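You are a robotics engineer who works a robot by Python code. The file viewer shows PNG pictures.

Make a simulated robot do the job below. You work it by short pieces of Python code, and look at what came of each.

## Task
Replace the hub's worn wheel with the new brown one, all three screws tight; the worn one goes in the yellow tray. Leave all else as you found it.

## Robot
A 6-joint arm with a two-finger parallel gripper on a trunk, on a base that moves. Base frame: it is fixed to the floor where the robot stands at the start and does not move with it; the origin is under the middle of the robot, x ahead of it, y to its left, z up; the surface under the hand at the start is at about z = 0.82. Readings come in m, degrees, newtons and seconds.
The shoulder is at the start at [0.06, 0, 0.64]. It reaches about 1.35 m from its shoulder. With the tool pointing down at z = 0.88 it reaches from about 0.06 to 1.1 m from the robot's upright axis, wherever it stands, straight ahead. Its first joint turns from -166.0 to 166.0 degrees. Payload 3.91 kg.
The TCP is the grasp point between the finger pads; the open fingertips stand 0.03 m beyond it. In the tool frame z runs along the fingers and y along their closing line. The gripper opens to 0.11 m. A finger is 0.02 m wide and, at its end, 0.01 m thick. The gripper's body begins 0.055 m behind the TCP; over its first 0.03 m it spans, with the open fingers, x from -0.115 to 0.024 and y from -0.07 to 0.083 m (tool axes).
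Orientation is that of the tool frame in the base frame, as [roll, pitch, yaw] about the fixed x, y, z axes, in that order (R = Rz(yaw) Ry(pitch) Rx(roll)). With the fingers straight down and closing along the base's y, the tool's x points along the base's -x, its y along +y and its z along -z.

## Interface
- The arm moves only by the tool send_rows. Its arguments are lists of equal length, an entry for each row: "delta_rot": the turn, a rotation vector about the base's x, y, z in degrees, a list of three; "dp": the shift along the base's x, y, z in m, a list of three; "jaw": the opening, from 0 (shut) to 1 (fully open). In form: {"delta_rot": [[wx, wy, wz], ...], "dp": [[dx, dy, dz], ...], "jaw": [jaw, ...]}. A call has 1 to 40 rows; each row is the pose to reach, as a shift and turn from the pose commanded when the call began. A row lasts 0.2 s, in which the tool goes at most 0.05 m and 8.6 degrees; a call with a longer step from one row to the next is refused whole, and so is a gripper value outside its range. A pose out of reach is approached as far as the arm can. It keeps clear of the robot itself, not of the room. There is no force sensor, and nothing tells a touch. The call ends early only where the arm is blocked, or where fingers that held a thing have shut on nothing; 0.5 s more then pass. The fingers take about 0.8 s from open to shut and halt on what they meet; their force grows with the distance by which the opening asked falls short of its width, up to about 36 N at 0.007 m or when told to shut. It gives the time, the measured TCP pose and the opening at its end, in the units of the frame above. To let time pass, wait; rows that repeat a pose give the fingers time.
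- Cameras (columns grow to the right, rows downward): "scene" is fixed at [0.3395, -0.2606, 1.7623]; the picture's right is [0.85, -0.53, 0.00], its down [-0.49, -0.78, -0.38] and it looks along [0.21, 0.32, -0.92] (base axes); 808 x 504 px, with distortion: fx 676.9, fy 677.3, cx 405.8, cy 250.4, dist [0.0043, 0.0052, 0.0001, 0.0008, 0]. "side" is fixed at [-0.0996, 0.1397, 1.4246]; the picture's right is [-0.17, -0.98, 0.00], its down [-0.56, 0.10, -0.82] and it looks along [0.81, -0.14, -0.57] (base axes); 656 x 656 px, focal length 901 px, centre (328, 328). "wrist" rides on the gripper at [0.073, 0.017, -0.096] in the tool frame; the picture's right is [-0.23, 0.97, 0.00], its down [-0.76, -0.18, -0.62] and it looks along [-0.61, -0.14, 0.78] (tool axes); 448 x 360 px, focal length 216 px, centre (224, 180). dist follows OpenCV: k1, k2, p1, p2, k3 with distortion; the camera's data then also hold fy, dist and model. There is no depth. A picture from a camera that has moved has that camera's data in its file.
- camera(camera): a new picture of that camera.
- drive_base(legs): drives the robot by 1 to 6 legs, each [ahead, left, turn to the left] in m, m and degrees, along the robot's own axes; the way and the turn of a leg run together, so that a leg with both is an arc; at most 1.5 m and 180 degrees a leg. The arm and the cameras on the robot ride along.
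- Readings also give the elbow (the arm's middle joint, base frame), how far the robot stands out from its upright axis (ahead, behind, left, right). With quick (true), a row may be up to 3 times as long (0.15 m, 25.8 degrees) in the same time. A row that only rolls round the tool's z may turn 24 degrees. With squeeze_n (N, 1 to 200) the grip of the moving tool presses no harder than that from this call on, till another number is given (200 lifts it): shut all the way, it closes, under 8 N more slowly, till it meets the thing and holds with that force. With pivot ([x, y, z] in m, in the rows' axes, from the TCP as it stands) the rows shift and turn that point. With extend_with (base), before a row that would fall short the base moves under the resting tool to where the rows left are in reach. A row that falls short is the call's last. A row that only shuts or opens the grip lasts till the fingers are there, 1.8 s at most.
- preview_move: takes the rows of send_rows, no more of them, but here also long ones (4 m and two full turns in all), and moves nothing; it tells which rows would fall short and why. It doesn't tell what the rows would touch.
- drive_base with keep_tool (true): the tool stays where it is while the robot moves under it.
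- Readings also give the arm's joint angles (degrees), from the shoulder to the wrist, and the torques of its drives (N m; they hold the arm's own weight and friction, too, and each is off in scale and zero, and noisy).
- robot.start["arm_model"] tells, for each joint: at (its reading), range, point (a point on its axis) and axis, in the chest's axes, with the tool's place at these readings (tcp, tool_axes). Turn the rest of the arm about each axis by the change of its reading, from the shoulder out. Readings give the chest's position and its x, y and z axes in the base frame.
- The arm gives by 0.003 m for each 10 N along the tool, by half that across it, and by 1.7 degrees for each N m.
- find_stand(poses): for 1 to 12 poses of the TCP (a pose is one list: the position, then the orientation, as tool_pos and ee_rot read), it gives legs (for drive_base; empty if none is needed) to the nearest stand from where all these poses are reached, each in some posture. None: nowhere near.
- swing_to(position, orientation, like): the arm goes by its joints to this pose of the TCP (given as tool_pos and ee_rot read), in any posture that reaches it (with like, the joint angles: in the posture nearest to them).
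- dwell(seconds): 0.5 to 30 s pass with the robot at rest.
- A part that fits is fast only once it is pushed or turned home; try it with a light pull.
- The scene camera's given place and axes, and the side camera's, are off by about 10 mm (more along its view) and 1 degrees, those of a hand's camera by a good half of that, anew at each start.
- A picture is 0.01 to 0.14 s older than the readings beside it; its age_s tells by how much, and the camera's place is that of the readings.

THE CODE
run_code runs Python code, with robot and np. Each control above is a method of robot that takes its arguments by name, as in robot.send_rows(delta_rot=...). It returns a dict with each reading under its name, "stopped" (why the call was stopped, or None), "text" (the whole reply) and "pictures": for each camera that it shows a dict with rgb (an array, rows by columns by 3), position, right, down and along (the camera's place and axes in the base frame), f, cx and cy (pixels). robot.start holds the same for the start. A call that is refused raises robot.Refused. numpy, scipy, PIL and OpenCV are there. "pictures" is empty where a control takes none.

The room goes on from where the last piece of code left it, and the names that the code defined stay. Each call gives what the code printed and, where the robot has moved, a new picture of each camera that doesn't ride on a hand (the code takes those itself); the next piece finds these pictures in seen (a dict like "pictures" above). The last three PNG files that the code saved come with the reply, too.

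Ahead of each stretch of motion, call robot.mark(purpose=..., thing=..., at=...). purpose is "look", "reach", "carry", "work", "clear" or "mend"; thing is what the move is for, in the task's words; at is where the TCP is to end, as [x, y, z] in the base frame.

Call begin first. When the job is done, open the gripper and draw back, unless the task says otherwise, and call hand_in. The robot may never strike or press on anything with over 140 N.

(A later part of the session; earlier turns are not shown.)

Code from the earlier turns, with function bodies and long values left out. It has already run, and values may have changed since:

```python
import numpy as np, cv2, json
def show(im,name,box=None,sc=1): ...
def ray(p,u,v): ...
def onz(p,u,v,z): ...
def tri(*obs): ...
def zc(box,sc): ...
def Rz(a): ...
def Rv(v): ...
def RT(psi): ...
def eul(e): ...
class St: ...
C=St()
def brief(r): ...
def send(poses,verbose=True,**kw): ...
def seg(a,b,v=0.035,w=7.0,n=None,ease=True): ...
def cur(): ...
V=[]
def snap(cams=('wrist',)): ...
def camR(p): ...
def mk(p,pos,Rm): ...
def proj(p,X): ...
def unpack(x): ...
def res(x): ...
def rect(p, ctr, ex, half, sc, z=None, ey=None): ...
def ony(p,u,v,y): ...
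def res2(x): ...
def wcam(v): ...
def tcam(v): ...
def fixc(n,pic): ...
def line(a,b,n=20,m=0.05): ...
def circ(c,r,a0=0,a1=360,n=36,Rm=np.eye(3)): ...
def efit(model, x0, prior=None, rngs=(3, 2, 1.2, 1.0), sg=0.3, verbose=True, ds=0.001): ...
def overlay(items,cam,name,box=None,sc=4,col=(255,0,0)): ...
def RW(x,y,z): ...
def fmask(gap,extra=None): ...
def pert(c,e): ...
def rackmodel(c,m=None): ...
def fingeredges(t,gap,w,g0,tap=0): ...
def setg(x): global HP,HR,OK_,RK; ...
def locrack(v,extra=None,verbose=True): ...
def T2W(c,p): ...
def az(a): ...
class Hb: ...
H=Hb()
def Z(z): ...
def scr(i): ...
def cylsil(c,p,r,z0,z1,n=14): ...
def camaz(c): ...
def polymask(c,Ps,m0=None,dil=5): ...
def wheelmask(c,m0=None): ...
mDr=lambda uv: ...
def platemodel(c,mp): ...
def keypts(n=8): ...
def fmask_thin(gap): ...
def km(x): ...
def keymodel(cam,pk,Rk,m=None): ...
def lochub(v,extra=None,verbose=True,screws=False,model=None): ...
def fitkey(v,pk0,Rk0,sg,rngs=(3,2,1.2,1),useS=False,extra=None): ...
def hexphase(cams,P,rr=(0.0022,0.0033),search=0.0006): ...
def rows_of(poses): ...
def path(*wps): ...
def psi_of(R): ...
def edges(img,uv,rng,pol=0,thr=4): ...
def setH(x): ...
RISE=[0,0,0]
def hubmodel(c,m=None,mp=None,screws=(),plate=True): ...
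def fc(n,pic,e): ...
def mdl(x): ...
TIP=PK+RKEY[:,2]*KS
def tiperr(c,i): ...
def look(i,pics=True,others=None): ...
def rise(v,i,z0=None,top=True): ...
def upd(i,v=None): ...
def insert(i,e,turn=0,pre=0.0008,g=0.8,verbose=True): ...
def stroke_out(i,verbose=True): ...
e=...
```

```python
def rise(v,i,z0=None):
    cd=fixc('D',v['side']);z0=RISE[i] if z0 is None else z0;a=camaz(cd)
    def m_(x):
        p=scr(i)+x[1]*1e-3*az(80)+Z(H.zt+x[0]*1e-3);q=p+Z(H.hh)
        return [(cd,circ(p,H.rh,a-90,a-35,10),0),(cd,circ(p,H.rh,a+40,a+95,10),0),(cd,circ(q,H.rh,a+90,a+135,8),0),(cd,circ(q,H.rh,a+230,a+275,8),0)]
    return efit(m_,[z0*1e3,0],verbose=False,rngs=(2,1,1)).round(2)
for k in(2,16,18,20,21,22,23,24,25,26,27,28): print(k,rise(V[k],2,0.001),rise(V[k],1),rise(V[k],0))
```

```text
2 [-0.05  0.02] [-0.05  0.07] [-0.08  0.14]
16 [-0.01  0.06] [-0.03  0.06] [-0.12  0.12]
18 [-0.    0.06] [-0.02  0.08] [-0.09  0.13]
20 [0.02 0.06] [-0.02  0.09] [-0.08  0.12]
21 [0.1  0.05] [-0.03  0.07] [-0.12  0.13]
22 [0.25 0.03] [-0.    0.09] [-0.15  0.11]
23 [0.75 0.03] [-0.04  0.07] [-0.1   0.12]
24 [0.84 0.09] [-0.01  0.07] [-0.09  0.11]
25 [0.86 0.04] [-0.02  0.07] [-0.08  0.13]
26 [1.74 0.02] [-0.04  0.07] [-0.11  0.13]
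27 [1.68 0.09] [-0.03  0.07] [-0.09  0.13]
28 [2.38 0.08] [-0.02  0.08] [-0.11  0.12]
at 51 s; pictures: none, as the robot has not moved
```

```python
RISE[2]=0.00242;e=tiperr(V[-1]['c'],2)
def stroke_out(i,verbose=True):
    t=172-psi_of(C.R)
    r=send(path(dict(turn=t),dict(d=[0,0,0.003],n=1),dict(d=[0,0,0.0035],n=1),dict(turn=-305)),verbose)
    r0=RISE[i];e=look(i);x=upd(i);e=tiperr(V[-1]['c'],i);print('   RISE',x,'gain',round((RISE[i]-r0)*1e3,2))
    return e,(RISE[i]-r0)*1e3,r
def run_out(i,e,n):
    for k in range(n):
        e=insert(i,e)
        if e[2]>-2.2: print('NOT SEATED');return e
        e,g,r=stroke_out(i)
        if g<0.55 or r['stopped']: print('END');break
    return e
e=run_out(2,e,3)
```

```text
t 51.5 pos [0.4882, 0.0268, 1.0248] err mm [-1.4  1.7  0.7] rot [-179.7, 0.1, 47.0] erot [ 0.13  0.29 -0.  ] gap 0.004 stop None
   q [-3.6, -16.2, 0.0, 110.1, 0.2, 86.3, 136.7] tau [0.59, -8.07, -2.19, -19.35, -0.38, 0.06, 0.15]
view 29
vis-read [ 0.88  0.38  0.2  -0.1   0.04 -0.07] true-cmd [-0.89  2.96  1.26] [ 0.06  0.37 -0.09]
   TIP ERR [ 0.06  0.05 -2.89] psi -133.1
t 57.5 pos [0.4881, 0.0273, 1.0302] err mm [-1.5  2.2 -0.4] rot [179.8, 0.0, 47.2] erot [-0.14 -0.15  0.2 ] gap 0.004 stop None
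   q [-3.7, -16.3, 0.0, 109.5, -0.1, 86.5, 136.5] tau [1.44, -8.83, -2.01, -19.51, -0.22, 0.48, 0.14]
view 30
vis-read [ 1.07  0.26  0.63 -0.09 -0.02 -0.04] true-cmd [-0.48  2.62  0.99] [-0.21 -0.15  0.19]
   TIP ERR [ 0.93 -0.54  3.34] psi -132.8
   RISE [3.35 0.09] gain 0.93
t 58.6 pos [0.4876, 0.028, 1.0268] err mm [-1.3  2.4  2.4] rot [179.7, -0.2, 47.4] erot [-0.06 -0.36  0.4 ] gap 0.004 stop None
   q [-3.7, -16.5, 0.0, 110.3, 0.0, 85.8, 136.3] tau [0.75, -7.85, -1.86, -16.86, -0.63, 0.81, 0.2]
view 31
vis-read [ 0.18 -0.13 -0.09 -0.13 -0.05 -0.02] true-cmd [-0.99  2.55  1.79] [-0.11 -0.34  0.33]
   TIP ERR [-0.16 -0.09 -3.  ] psi -132.7
t 64.7 pos [0.4877, 0.028, 1.0301] err mm [-1.2  2.4 -0.8] rot [180.0, 0.2, 47.2] erot [-0.15  0.14  0.2 ] gap 0.004 stop None
   q [-3.7, -16.4, 0.0, 109.6, -0.1, 86.8, 136.7] tau [0.34, -7.88, -1.99, -19.56, -0.37, 0.5, 0.15]
view 32
vis-read [ 0.82  0.    0.67 -0.17  0.02 -0.04] true-cmd [-1.2   2.46  0.43] [-0.27  0.17  0.07]
   TIP ERR [-0.83 -0.31  2.14] psi -132.9
   RISE [3.76 0.39] gain 0.41
END
at 65 s; pictures: scene, side, w.png
```

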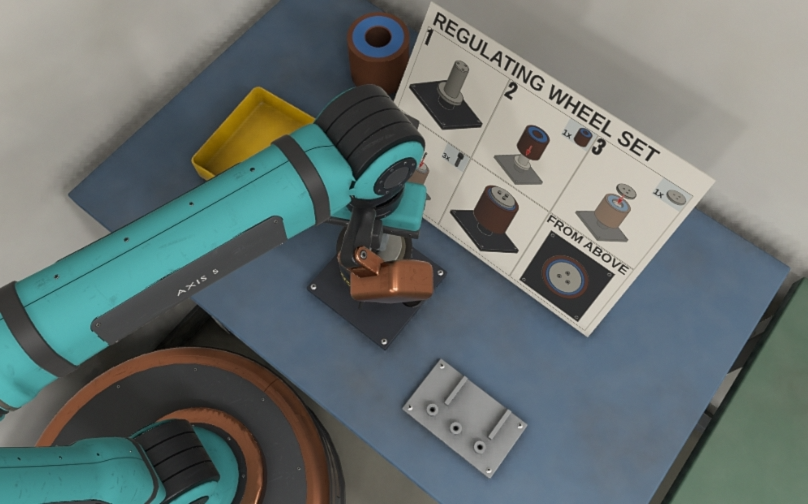

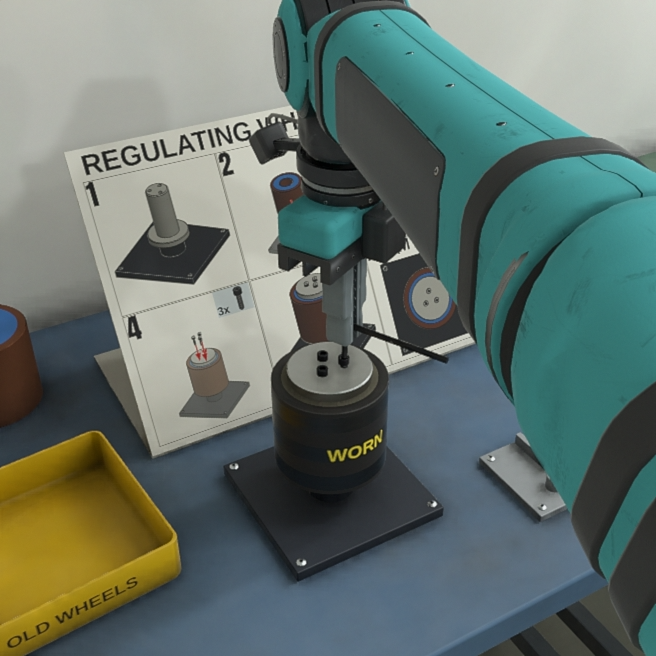

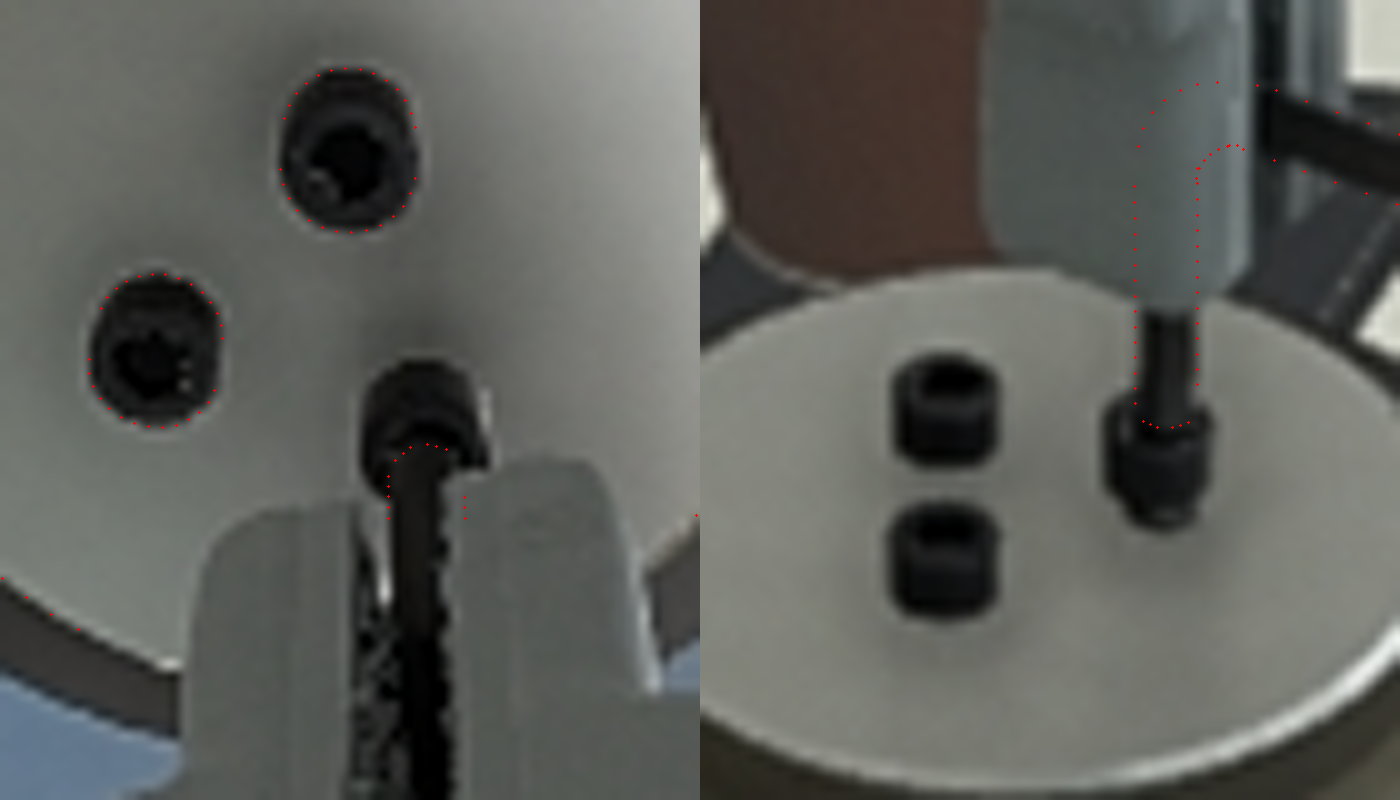

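```python
def goto_screw(i,psi,h=0.002):
    c=V[-1]['c'];off=c['pt']-C.p
    tg=scr(i)+Z(H.zt+H.hh+RISE[i]+h)-RT(psi)@TIP
    p=tg-np.array([-0.0010,0.0031,0.001])
    robot.mark(purpose='carry',thing='hex key to the next screw',at=list(tg))
    t=psi-psi_of(C.R);n=max(2,int(np.ceil(abs(t)/8.4)))
    w=[dict(p=np.r_[p[:2],max(C.p[2]+0.0005,p[2])],turn=t,n=n)]
    if p[2]<C.p[2]: w.append(dict(p=p,n=1))
    r=send(path(*w));return look(i)
def head3(v,i,z0=None,extra=None):
    c=v['c'];cd=fixc('D',v['side']);z0=RISE[i] if z0 is None else z0;m=polymask(tcam(v),fmask_thin(v['gap'])+(extra or []),dil=5)
    def m_(x):
        p=scr(i)+Z(H.zt)+x*1e-3;q=p+Z(H.hh);it=[]
        a=camaz(cd);it+=[(cd,circ(p,H.rh,a-90,a-35,10),0),(cd,circ(p,H.rh,a+40,a+95,10),0),(cd,circ(q,H.rh,a+90,a+135,8),0),(cd,circ(q,H.rh,a+230,a+275,8),0)]
        return it+[(c,P,0,m) for P in cylsil(c,p,H.rh,p[2],q[2],20)]
    return efit(m_,[0,0,z0*1e3],verbose=False,rngs=(2,1,1)).round(2)
e=goto_screw(0,-160)
print(head3(V[-1],2),head3(V[-1],1),head3(V[-2],2),head3(V[30],2))
show(V[-1]['wrist']['rgb'],'a.png',(170,80,290,190),8)
```

```text
t 66.2 pos [0.5006, 0.0436, 1.0262] err mm [-2.1  2.8 -0.6] rot [-179.9, -0.2, 20.2] erot [ 0.16 -0.15  0.2 ] gap 0.004 stop None
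   q [-5.6, -14.9, 0.0, 108.8, 0.1, 85.9, 165.5] tau [1.14, -10.16, -2.16, -19.13, -0.23, 0.38, 0.11]
view 33
vis-read [ 0.92  0.36  1.2  -0.08  0.06 -0.17] true-cmd [-0.6   3.48  0.98] [ 0.09 -0.04 -0.03]
   TIP ERR [0.44 0.46 1.98] psi -160.0
[ 5.39 -0.58 -0.26] [ 3.   -0.41 -2.34] [-0.2   0.43  3.97] [-0.1   0.09  3.43]
at 66 s; pictures: scene, side, w.png, a.png
```

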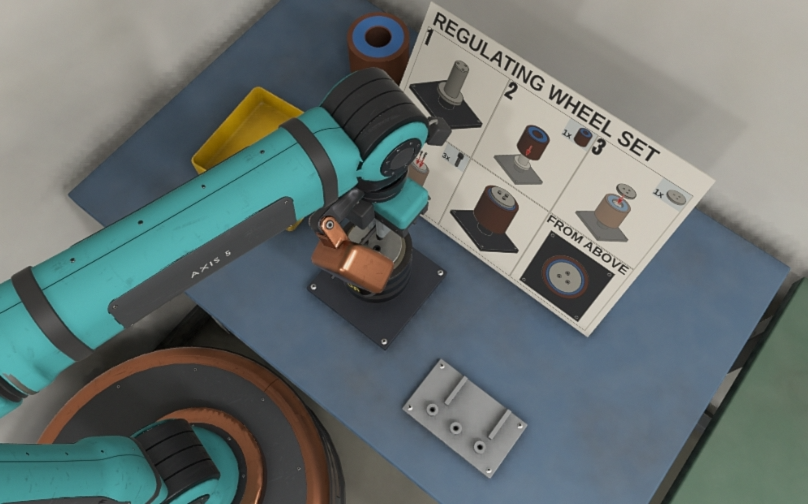

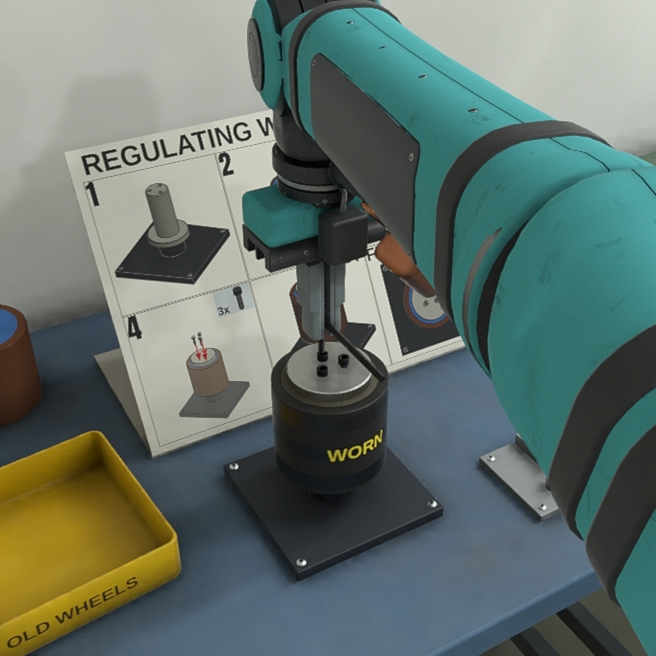

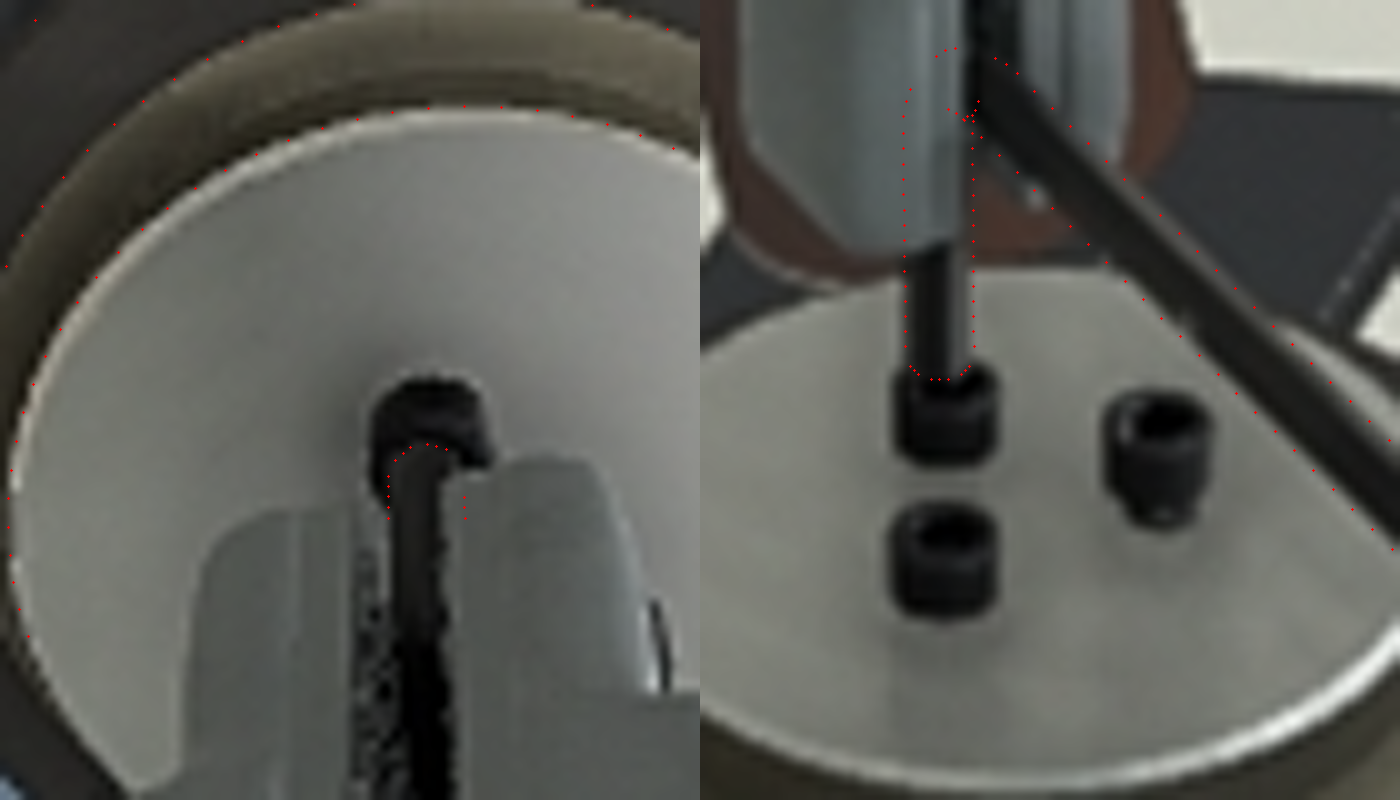

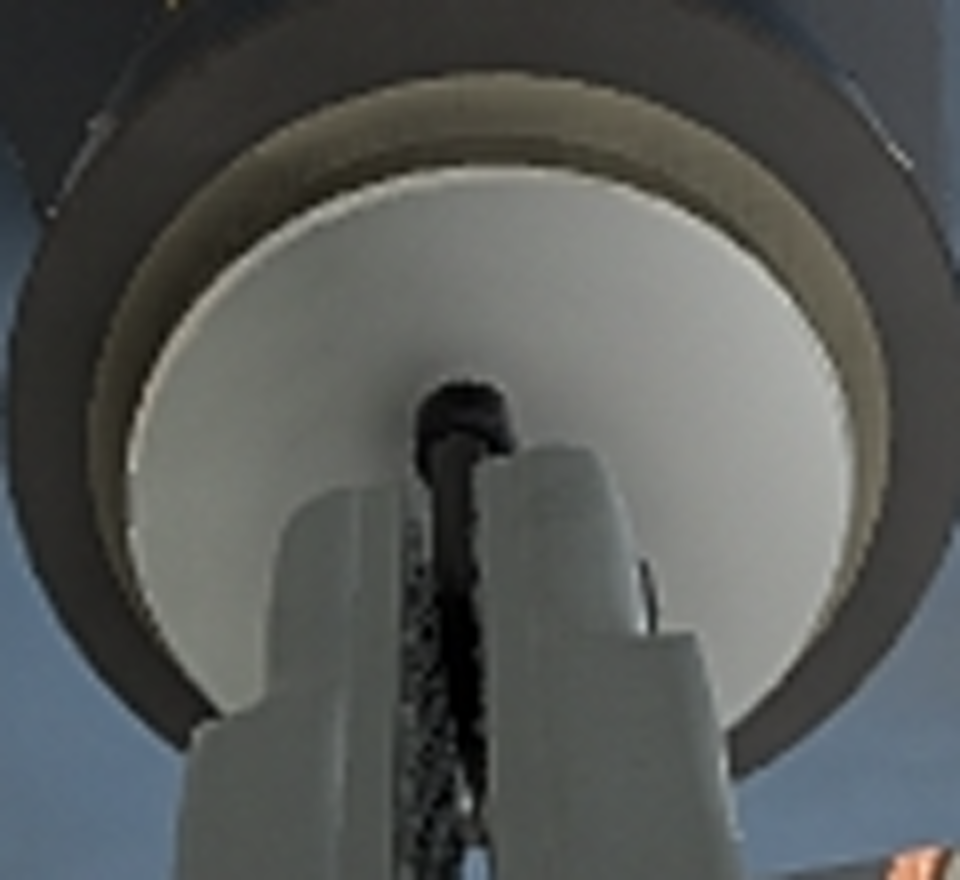

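```python
RISE[2]=0.0039
robot.mark(purpose='work',thing='second screw',at=list(C.p+Z(-0.005)))
e=insert(0,e)
if e[2]<-2.2:
    r=send(path(dict(turn=22,n=3)))
    if r['finger_gap']<0.0048:
        e,g,r=stroke_out(0)
        if g>0.5: e=run_out(0,e,3)
```

```text
t 67.1 pos [0.5008, 0.0438, 1.0231] err mm [-1.5  3.4  2.1] rot [-179.9, -0.3, 20.2] erot [ 0.2  -0.25  0.2 ] gap 0.004 stop None
   q [-5.5, -15.0, 0.0, 109.4, 0.1, 85.3, 165.4] tau [1.42, -9.7, -2.21, -17.4, -0.3, 0.87, 0.12]
view 34
vis-read [ 0.96 -0.73 -0.07 -0.1  -0.01 -0.12] true-cmd [-0.93  3.34  2.07] [ 0.14 -0.21 -0.  ]
   TIP ERR [-0.1  -0.01 -2.71] psi -160.0
t 68.0 pos [0.501, 0.0437, 1.0231] err mm [-1.3  3.3  2.1] rot [-179.9, -0.2, 42.0] erot [ 0.21 -0.08  0.  ] gap 0.004 stop None
   q [-5.4, -15.0, 0.0, 109.4, 0.2, 85.3, 143.4] tau [2.94, -8.68, -1.96, -17.49, -1.35, 0.89, 0.29]
t 74.4 pos [0.5002, 0.0415, 1.0282] err mm [-2.1  1.1  0.7] rot [179.9, 0.0, 47.4] erot [-0.07 -0.07  0.4 ] gap 0.004 stop None
   q [-5.5, -15.0, 0.0, 108.9, -0.2, 85.9, 138.1] tau [0.28, -9.33, -2.03, -19.35, -0.38, 0.34, 0.14]
view 35
vis-read [ 1.1  -0.56 -0.2  -0.2  -0.03 -0.03] true-cmd [-1.17  1.87  0.68] [-0.3  -0.12  0.34]
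   TIP ERR [-0.4  -2.09  2.4 ] psi -132.7
   RISE [0.83 0.05] gain 0.83
t 75.5 pos [0.5011, 0.0436, 1.0224] err mm [-1.6  1.5  0.2] rot [179.8, 0.3, 47.3] erot [-0.36  0.06  0.3 ] gap 0.004 stop None
   q [-5.9, -14.8, 0.0, 109.2, -0.4, 85.6, 138.6] tau [-0.37, -8.89, -2.07, -19.11, 0.35, 0.11, 0.17]
view 36
vis-read [ 0.93 -0.01  0.29 -0.16 -0.   -0.01] true-cmd [-0.8   2.47  1.46] [-0.47  0.09  0.28]
   TIP ERR [ 0.1   0.03 -3.01] psi -132.7
t 81.6 pos [0.5002, 0.045, 1.03] err mm [-2.5  2.9  1.3] rot [180.0, 0.1, 47.2] erot [-0.07  0.07  0.2 ] gap 0.004 stop None
   q [-5.8, -14.9, 0.0, 108.6, -0.1, 86.2, 138.6] tau [0.41, -9.44, -1.92, -19.17, -0.51, 0.19, 0.21]
view 37
vis-read [ 0.75  0.34 -0.4  -0.14 -0.04 -0.  ] true-cmd [-1.21  3.64  0.81] [-0.22  0.01  0.23]
   TIP ERR [-0.24  1.43  2.84] psi -132.8
   RISE [1.55 0.13] gain 0.72
t 82.5 pos [0.5011, 0.0436, 1.0227] err mm [-1.8  2.6 -0. ] rot [-179.7, 0.1, 47.3] erot [0.13 0.29 0.3 ] gap 0.004 stop None
   q [-5.5, -14.8, 0.0, 109.1, 0.2, 85.8, 138.2] tau [0.19, -9.51, -1.99, -17.45, -0.6, 0.72, 0.19]
view 38
vis-read [ 1.25  0.11  0.81 -0.2  -0.01 -0.03] true-cmd [-0.97  2.95  1.53] [0.01 0.32 0.27]
   TIP ERR [-0.08 -0.2  -3.08] psi -132.7
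t 88.5 pos [0.5027, 0.0439, 1.0293] err mm [-0.2  2.9  0.1] rot [179.7, 0.0, 47.0] erot [-0.2  -0.22  0.  ] gap 0.004 stop None
   q [-5.7, -15.0, 0.0, 108.6, -0.2, 86.1, 138.6] tau [0.3, -9.93, -1.77, -19.29, -0.2, 0.43, 0.17]
view 39
vis-read [ 0.05  0.03  0.4  -0.09 -0.   -0.01] true-cmd [-1.21  3.08  1.03] [-0.28 -0.21  0.03]
   TIP ERR [ 0.15 -0.32  2.92] psi -133.0
   RISE [2.44 0.11] gain 0.89
t 89.4 pos [0.4998, 0.0434, 1.0244] err mm [-2.9  2.2  1. ] rot [179.8, 0.1, 47.1] erot [-0.21 -0.08  0.1 ] gap 0.004 stop None
   q [-5.7, -15.0, 0.0, 109.2, -0.2, 85.6, 138.5] tau [1.03, -9.63, -2.1, -17.93, -0.36, 0.66, 0.16]
view 40
vis-read [ 1.46  0.53  0.56 -0.17 -0.03  0.02] true-cmd [-1.28  3.1   1.98] [-0.29 -0.18  0.22]
   TIP ERR [-0.06 -0.06 -2.86] psi -132.8
t 95.4 pos [0.5014, 0.0459, 1.0289] err mm [-1.3  4.7 -1. ] rot [179.9, 0.3, 47.2] erot [-0.29  0.13  0.2 ] gap 0.004 stop None
   q [-5.9, -14.8, 0.0, 108.4, -0.3, 86.4, 138.8] tau [1.36, -10.16, -2.05, -19.56, -0.24, 0.45, 0.11]
view 41
vis-read [ 0.88 -0.11  1.42 -0.15 -0.   -0.06] true-cmd [-0.61  4.4   0.81] [-0.42  0.16  0.18]
   TIP ERR [0.31 1.13 2.48] psi -132.8
   RISE [3.34 0.08] gain 0.9
at 95 s; pictures: scene, side, w.png
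```

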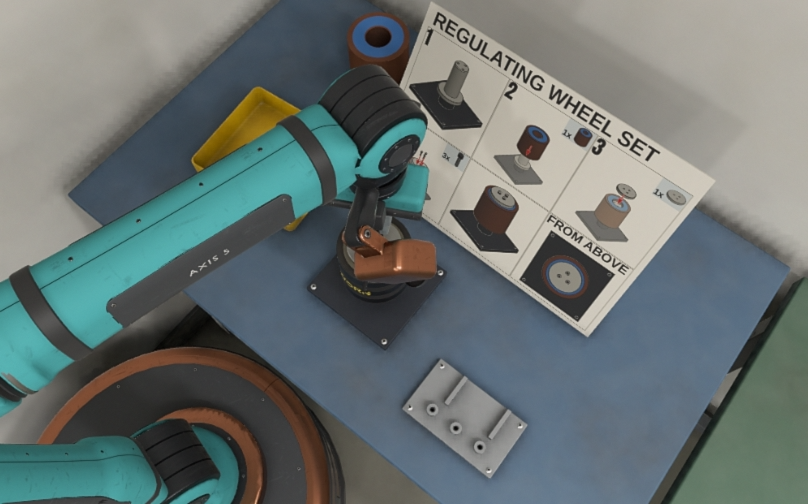

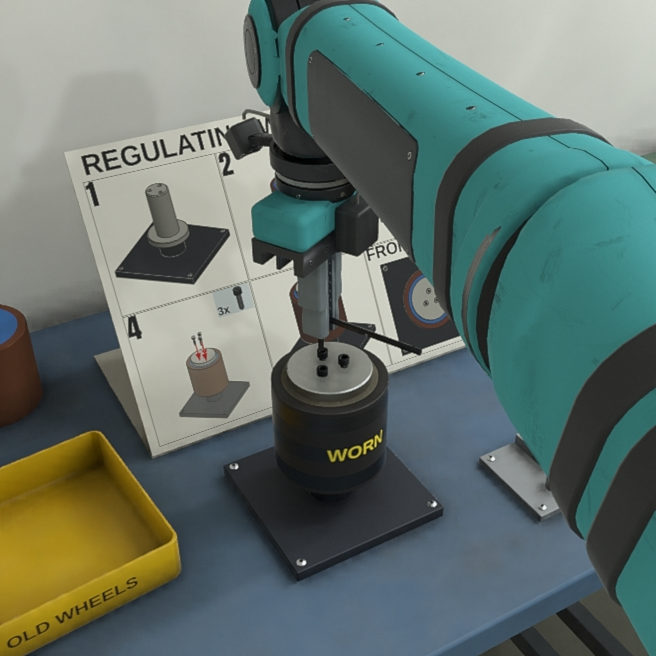

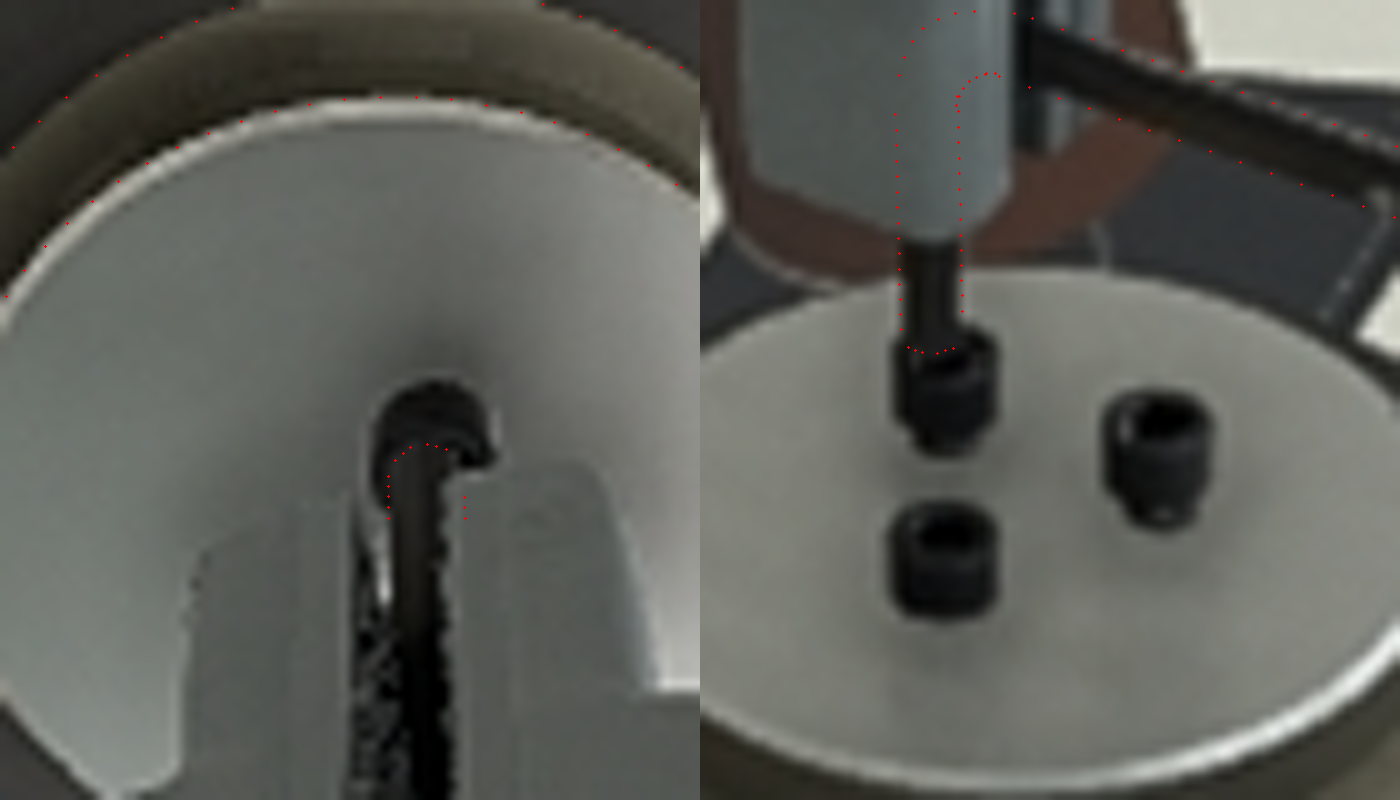

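```python
def stroke_out(i,back=-305,verbose=True):
    t=172-psi_of(C.R)
    w=[dict(turn=t),dict(d=[0,0,0.003],n=1),dict(d=[0,0,0.0035],n=1)]+([dict(turn=back)] if back else [])
    r=send(path(*w),verbose)
    r0=RISE[i];e=look(i);x=upd(i);e=tiperr(V[-1]['c'],i);print('   RISE',x,'gain',round((RISE[i]-r0)*1e3,2))
    return e,(RISE[i]-r0)*1e3,r
e=insert(0,e)
if e[2]<-2.2:
    e,g,r=stroke_out(0,-316)
    print(head3(V[-1],0))
```

```text
t 96.2 pos [0.5018, 0.0432, 1.0257] err mm [-0.7  2.9  1.2] rot [180.0, 0.2, 46.9] erot [-0.15  0.14 -0.1 ] gap 0.004 stop None
   q [-5.7, -14.9, 0.0, 109.0, -0.2, 85.9, 138.9] tau [0.91, -8.91, -2.22, -16.23, -0.57, 0.88, 0.2]
view 42
vis-read [ 0.55 -0.17  0.03 -0.14 -0.03 -0.12] true-cmd [-0.87  3.84  1.58] [-0.28  0.09 -0.21]
   TIP ERR [-0.14 -0.21 -3.03] psi -133.2
t 102.5 pos [0.4992, 0.0428, 1.0313] err mm [-3.3  2.5  0.3] rot [179.9, 0.1, 36.1] erot [-0.14  0.02  0.1 ] gap 0.004 stop None
   q [-5.6, -15.0, 0.0, 108.5, -0.1, 86.5, 149.5] tau [1.18, -9.42, -2.11, -19.67, -0.21, 0.47, 0.08]
view 43
vis-read [ 1.31 -0.06  0.15 -0.12 -0.02 -0.1 ] true-cmd [-1.74  2.84  0.87] [-0.22  0.07  0.04]
   TIP ERR [-1.01 -1.07  2.75] psi -144.0
   RISE [ 3.73 -0.12] gain 0.39
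[-0.15 -0.11  3.83]
at 102 s; pictures: scene, side, w.png
```

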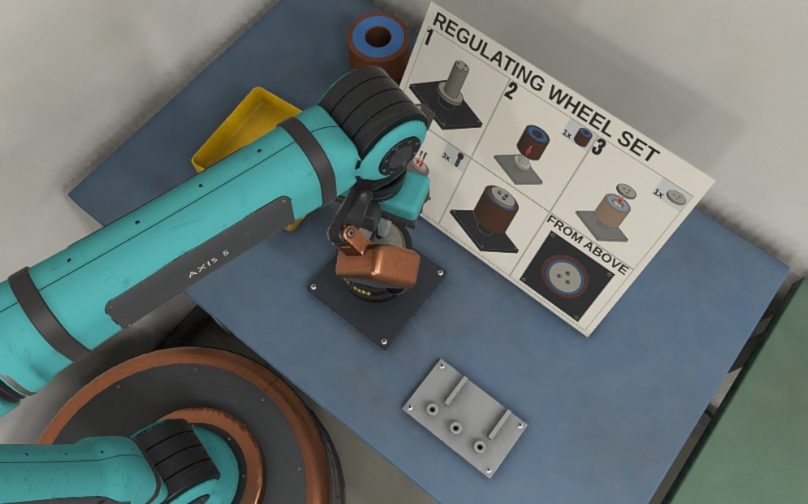

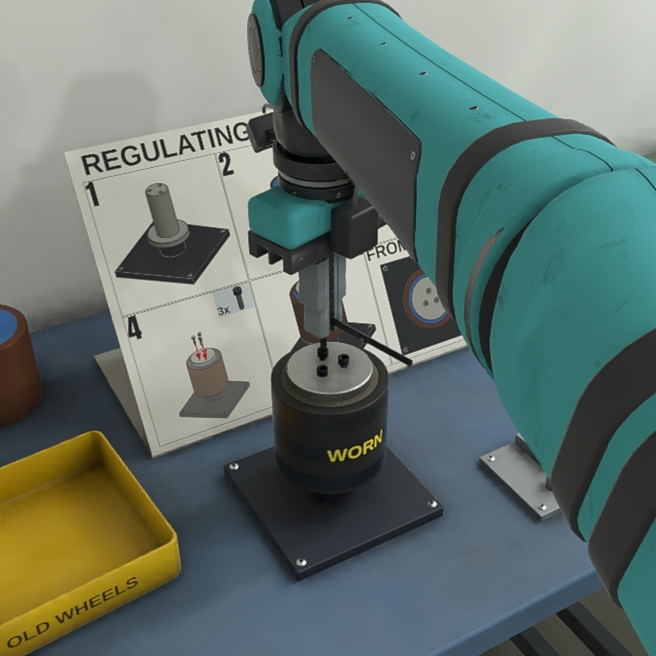

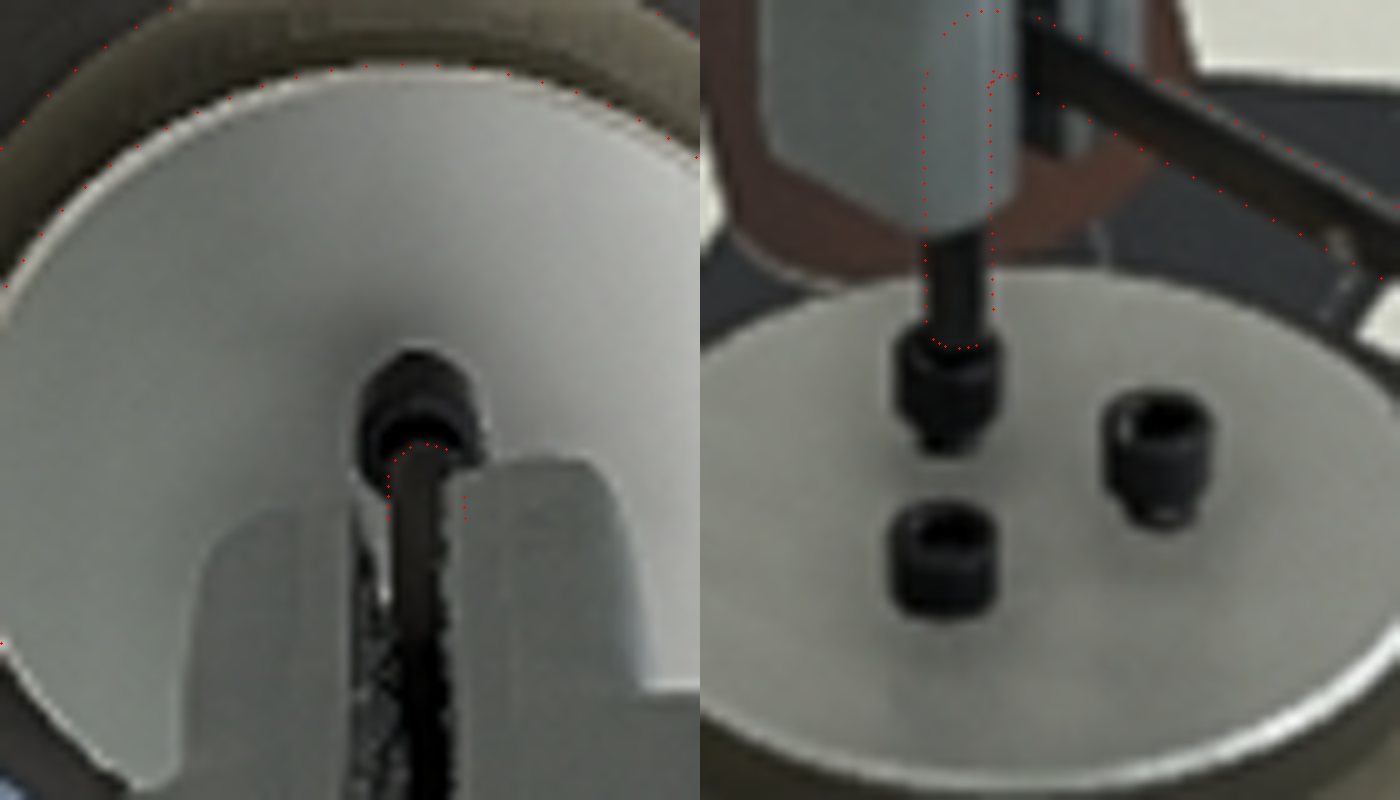

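```python
e=goto_screw(1,-160)
print(head3(V[-1],0),head3(V[-1],2))
robot.mark(purpose='work',thing='third screw',at=list(C.p+Z(-0.005)))
e=insert(1,e)
if e[2]<-2.2:
    r=send(path(dict(turn=22,n=3)))
    if r['finger_gap']<0.0048:
        e,g,r=stroke_out(1)
        if g>0.5: e=run_out(1,e,3)
```

```text
t 103.5 pos [0.4812, 0.048, 1.0271] err mm [-1.   3.6  0.3] rot [179.9, 0.3, 20.1] erot [-0.2   0.25  0.1 ] gap 0.004 stop None
   q [-6.5, -16.7, 0.0, 110.3, -0.2, 86.6, 166.4] tau [0.31, -8.55, -2.09, -19.01, -0.23, 0.42, 0.1]
view 44
vis-read [ 0.82 -0.52 -0.3  -0.08  0.01 -0.03] true-cmd [-0.49  3.64  1.12] [-0.2   0.24  0.1 ]
   TIP ERR [0.3  0.37 2.12] psi -159.9
[-0.42 -0.13  3.91] [-0.2   0.39  4.1 ]
t 104.2 pos [0.4814, 0.0472, 1.0248] err mm [-0.5  3.1  3.9] rot [179.9, -0.2, 20.2] erot [-0.03 -0.22  0.2 ] gap 0.004 stop None
   q [-6.4, -17.0, 0.0, 110.7, 0.0, 86.0, 166.2] tau [1.42, -5.11, -2.14, -12.83, -0.62, 1.56, 0.17]
view 45
vis-read [ 0.93  0.09 -0.03 -0.09  0.08 -0.07] true-cmd [-1.19  3.33  4.43] [-0.06 -0.09  0.14]
   TIP ERR [-0.35 -0.12 -0.49] psi -159.9
at 104 s; pictures: scene, side, w.png
```

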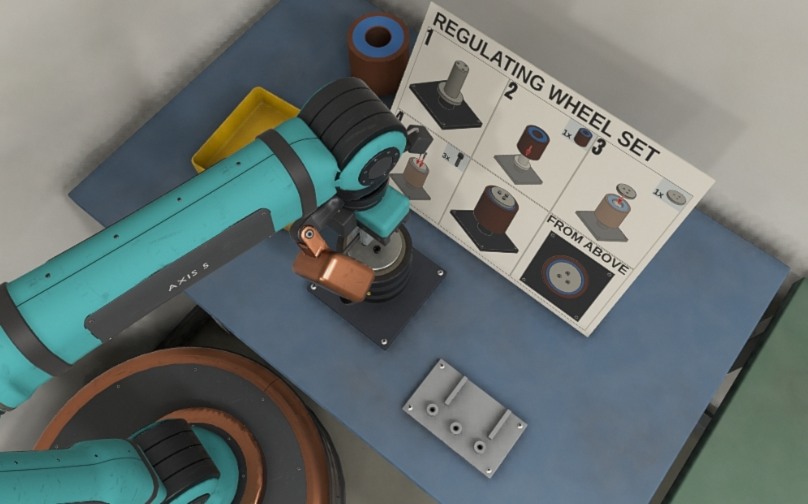

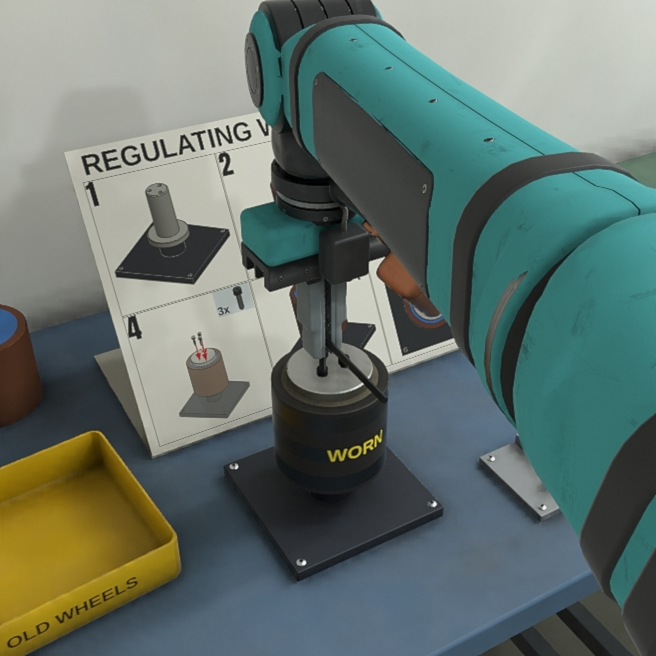

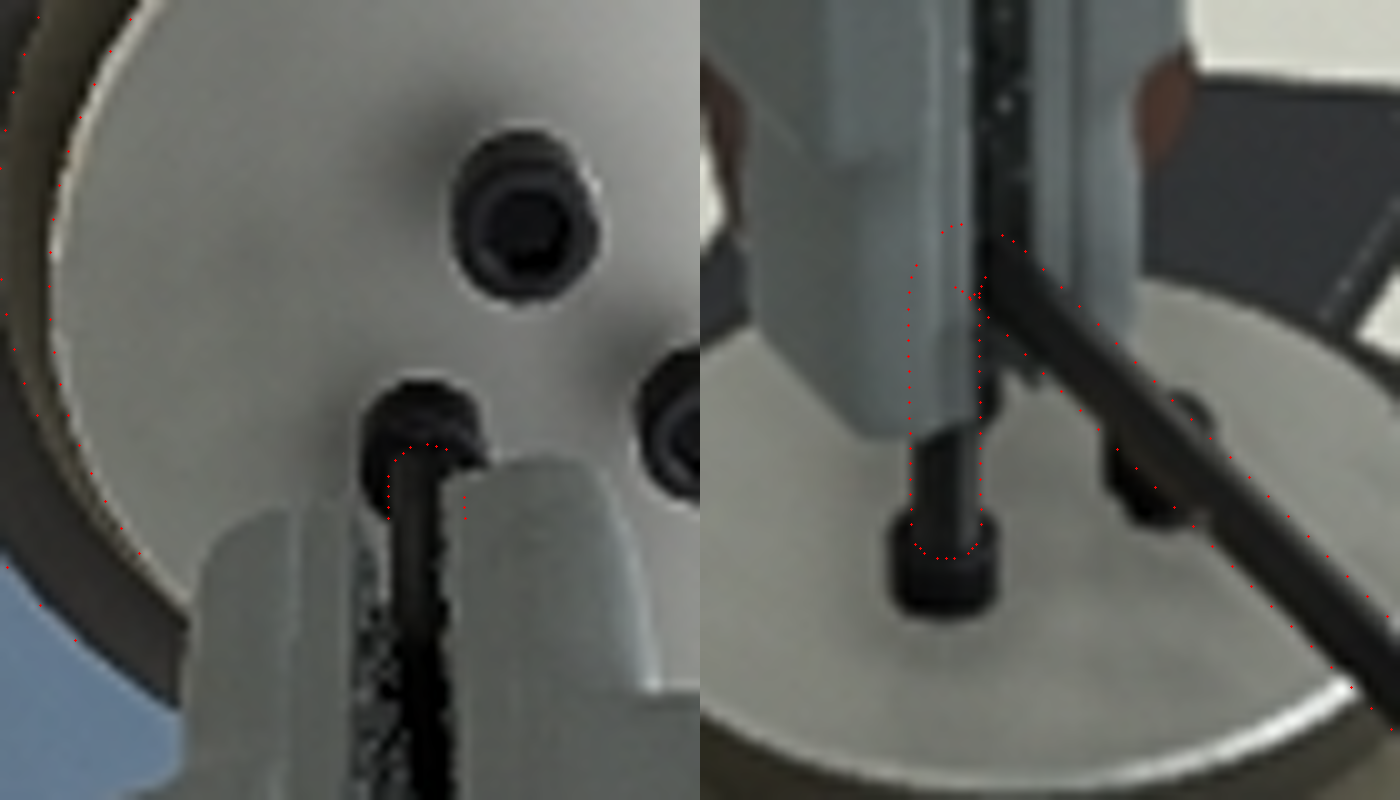

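```python
r=send(path(dict(d=[0.0004,0.0001,0.0003],turn=7,n=1),dict(turn=15,n=2)))
e=look(1)
```

```text
t 105.2 pos [0.4803, 0.047, 1.0226] err mm [-2.   2.8  1.4] rot [179.8, 0.0, 42.1] erot [-0.15 -0.13  0.1 ] gap 0.004 stop None
   q [-6.5, -16.9, 0.0, 110.9, -0.2, 85.8, 144.4] tau [0.54, -8.81, -2.28, -17.92, -0.6, 0.82, 0.21]
view 46
vis-read [ 0.78  0.36 -0.46 -0.1   0.07 -0.11] true-cmd [-1.32  3.54  1.55] [-0.24 -0.03  0.  ]
   TIP ERR [-0.13 -0.14 -3.06] psi -138.0
at 105 s; pictures: scene, side, w.png
```

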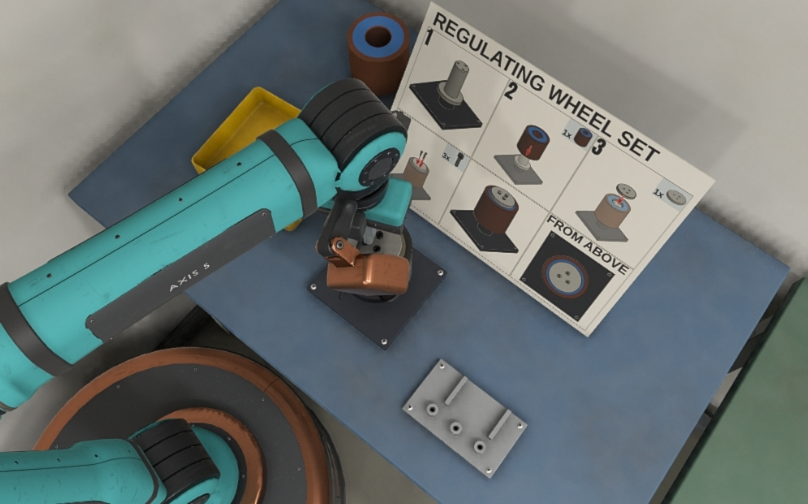

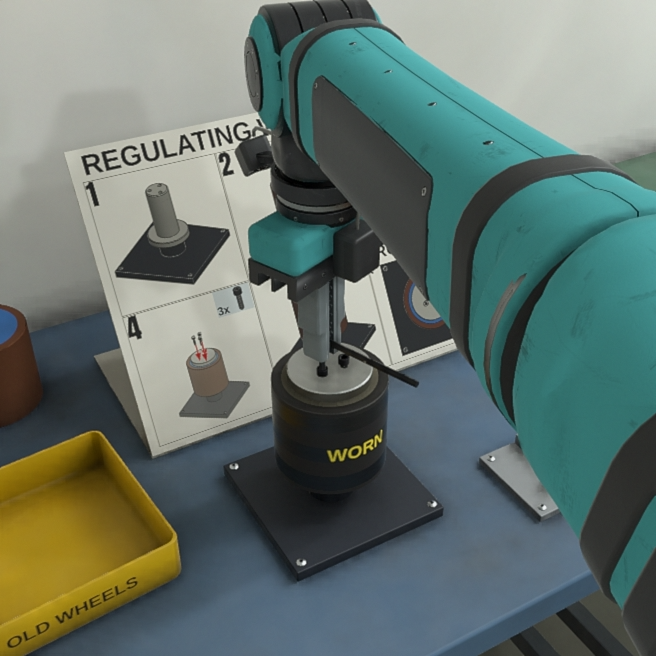

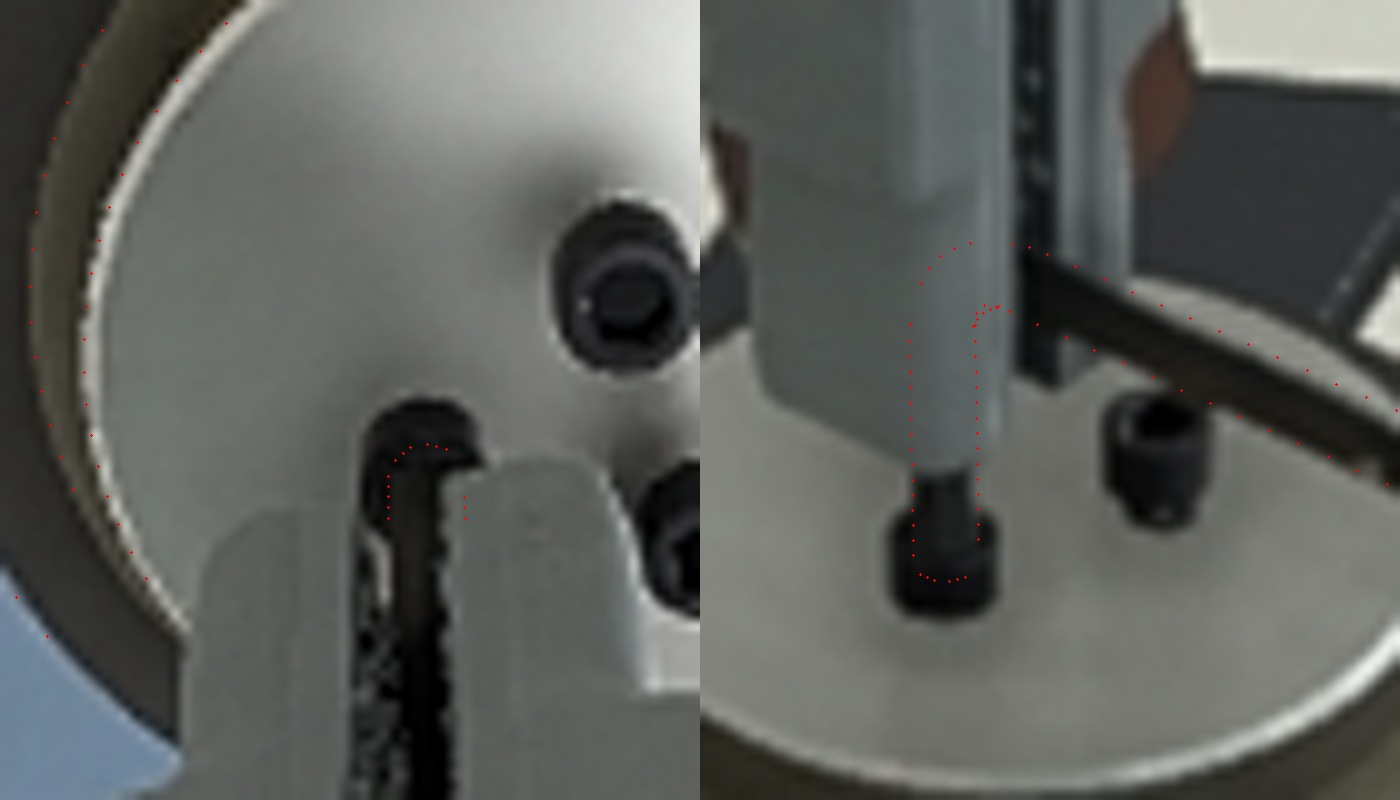

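```python
def seat(i,e,sgn=1,turn=0):
    e=insert(i,e,turn)
    if e[2]>-2.2:
        r=send(path(dict(d=np.r_[-e[:2]*1e-3,0.0002],turn=5*sgn,n=1),dict(turn=8*sgn,n=1)));e=look(i)
    return e
def run_out(i,e,n):
    for k in range(n):
        e=seat(i,e)
        if e[2]>-2.2: print('NOT SEATED');return e
        e,g,r=stroke_out(i)
        if g<0.55 or r['stopped']: print('END');break
    return e
e,g,r=stroke_out(1)
if g>0.5: e=run_out(1,e,3)
```

```text
t 111.5 pos [0.4805, 0.0475, 1.0287] err mm [-1.8  3.3  1. ] rot [179.9, 0.3, 47.3] erot [-0.29  0.13  0.3 ] gap 0.004 stop None
   q [-6.5, -16.7, 0.0, 110.2, -0.3, 86.7, 139.2] tau [1.03, -7.86, -1.99, -19.67, -0.24, 0.47, 0.12]
view 47
vis-read [ 1.4   0.06  0.11 -0.12 -0.   -0.05] true-cmd [-0.49  3.27  1.49] [-0.37  0.19  0.28]
   TIP ERR [ 0.51 -0.57  3.37] psi -132.7
   RISE [0.78 0.06] gain 0.78
t 112.2 pos [0.4808, 0.0468, 1.0224] err mm [-1.1  2.2  1.1] rot [-179.9, 0.3, 47.3] erot [-0.15  0.28  0.3 ] gap 0.004 stop None
   q [-6.5, -16.7, 0.0, 110.7, -0.2, 86.2, 139.2] tau [2.06, -5.91, -1.94, -16.69, -0.83, 0.02, 0.18]
view 48
vis-read [ 0.58  0.06  0.86 -0.19  0.01 -0.05] true-cmd [-0.48  3.22  2.33] [-0.34  0.28  0.26]
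   TIP ERR [ 0.04 -0.13 -2.95] psi -132.7
t 118.3 pos [0.4798, 0.0476, 1.0281] err mm [-2.1  3.   0.3] rot [179.8, 0.0, 47.2] erot [-0.14 -0.15  0.2 ] gap 0.004 stop None
   q [-6.5, -17.0, 0.0, 110.4, -0.2, 86.3, 139.3] tau [1.25, -7.24, -1.96, -19.55, -0.24, 0.49, 0.09]
view 49
vis-read [ 1.03 -0.2  -0.3  -0.13 -0.    0.01] true-cmd [-1.36  3.41  0.79] [-0.25 -0.12  0.18]
   TIP ERR [-0.49  0.14  2.  ] psi -132.8
   RISE [1.57 0.06] gain 0.79
t 119.1 pos [0.4801, 0.047, 1.0231] err mm [-2.2  2.5  0.3] rot [179.9, 0.1, 46.7] erot [-0.14 -0.   -0.3 ] gap 0.004 stop None
   q [-6.5, -16.9, 0.0, 110.7, -0.2, 86.0, 139.6] tau [-0.03, -7.09, -1.87, -17.5, -0.01, 0.23, 0.1]
view 50
vis-read [ 1.64  0.46  0.6  -0.14  0.    0.02] true-cmd [-1.21  3.22  1.75] [-0.23 -0.02 -0.19]
   TIP ERR [-0.03 -0.15 -2.85] psi -133.2
t 125.2 pos [0.481, 0.0465, 1.0304] err mm [-1.3  2.   1.1] rot [179.7, 0.1, 47.3] erot [-0.28 -0.15  0.3 ] gap 0.004 stop None
   q [-6.5, -16.9, 0.0, 110.1, -0.2, 86.7, 139.3] tau [1.17, -7.94, -2.1, -19.47, -0.19, 0.43, 0.12]
view 51
vis-read [ 0.13  0.59 -0.12 -0.12  0.01 -0.04] true-cmd [-1.5   3.5   1.19] [-0.31 -0.07  0.22]
   TIP ERR [-0.28  0.06  3.1 ] psi -132.8
   RISE [2.32 0.09] gain 0.75
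t 126.0 pos [0.4808, 0.0477, 1.0246] err mm [-1.7  3.2  1.5] rot [-179.9, 0.2, 47.3] erot [-0.08  0.21  0.3 ] gap 0.004 stop None
   q [-6.4, -16.7, 0.0, 110.5, -0.1, 86.3, 139.1] tau [1.5, -5.67, -2.18, -18.06, -0.82, -0.3, 0.18]
view 52
vis-read [ 1.5  -1.3   0.32 -0.19 -0.   -0.04] true-cmd [-1.16  3.2   2.15] [-0.23  0.24  0.28]
   TIP ERR [ 0.01 -0.21 -2.84] psi -132.7
t 132.0 pos [0.4811, 0.0468, 1.0292] err mm [-1.4  2.3 -0.4] rot [-179.8, 0.0, 47.3] erot [0.14 0.15 0.3 ] gap 0.004 stop None
   q [-6.3, -16.7, 0.0, 110.0, 0.1, 86.8, 139.0] tau [1.28, -8.03, -2.16, -19.58, -0.22, 0.49, 0.17]
view 53
vis-read [ 1.18 -0.23  0.88 -0.14 -0.01 -0.08] true-cmd [-0.37  3.26  1.25] [0.04 0.09 0.22]
   TIP ERR [0.94 0.09 2.76] psi -132.8
   RISE [3.24 0.02] gain 0.92
at 132 s; pictures: scene, side, w.png
```

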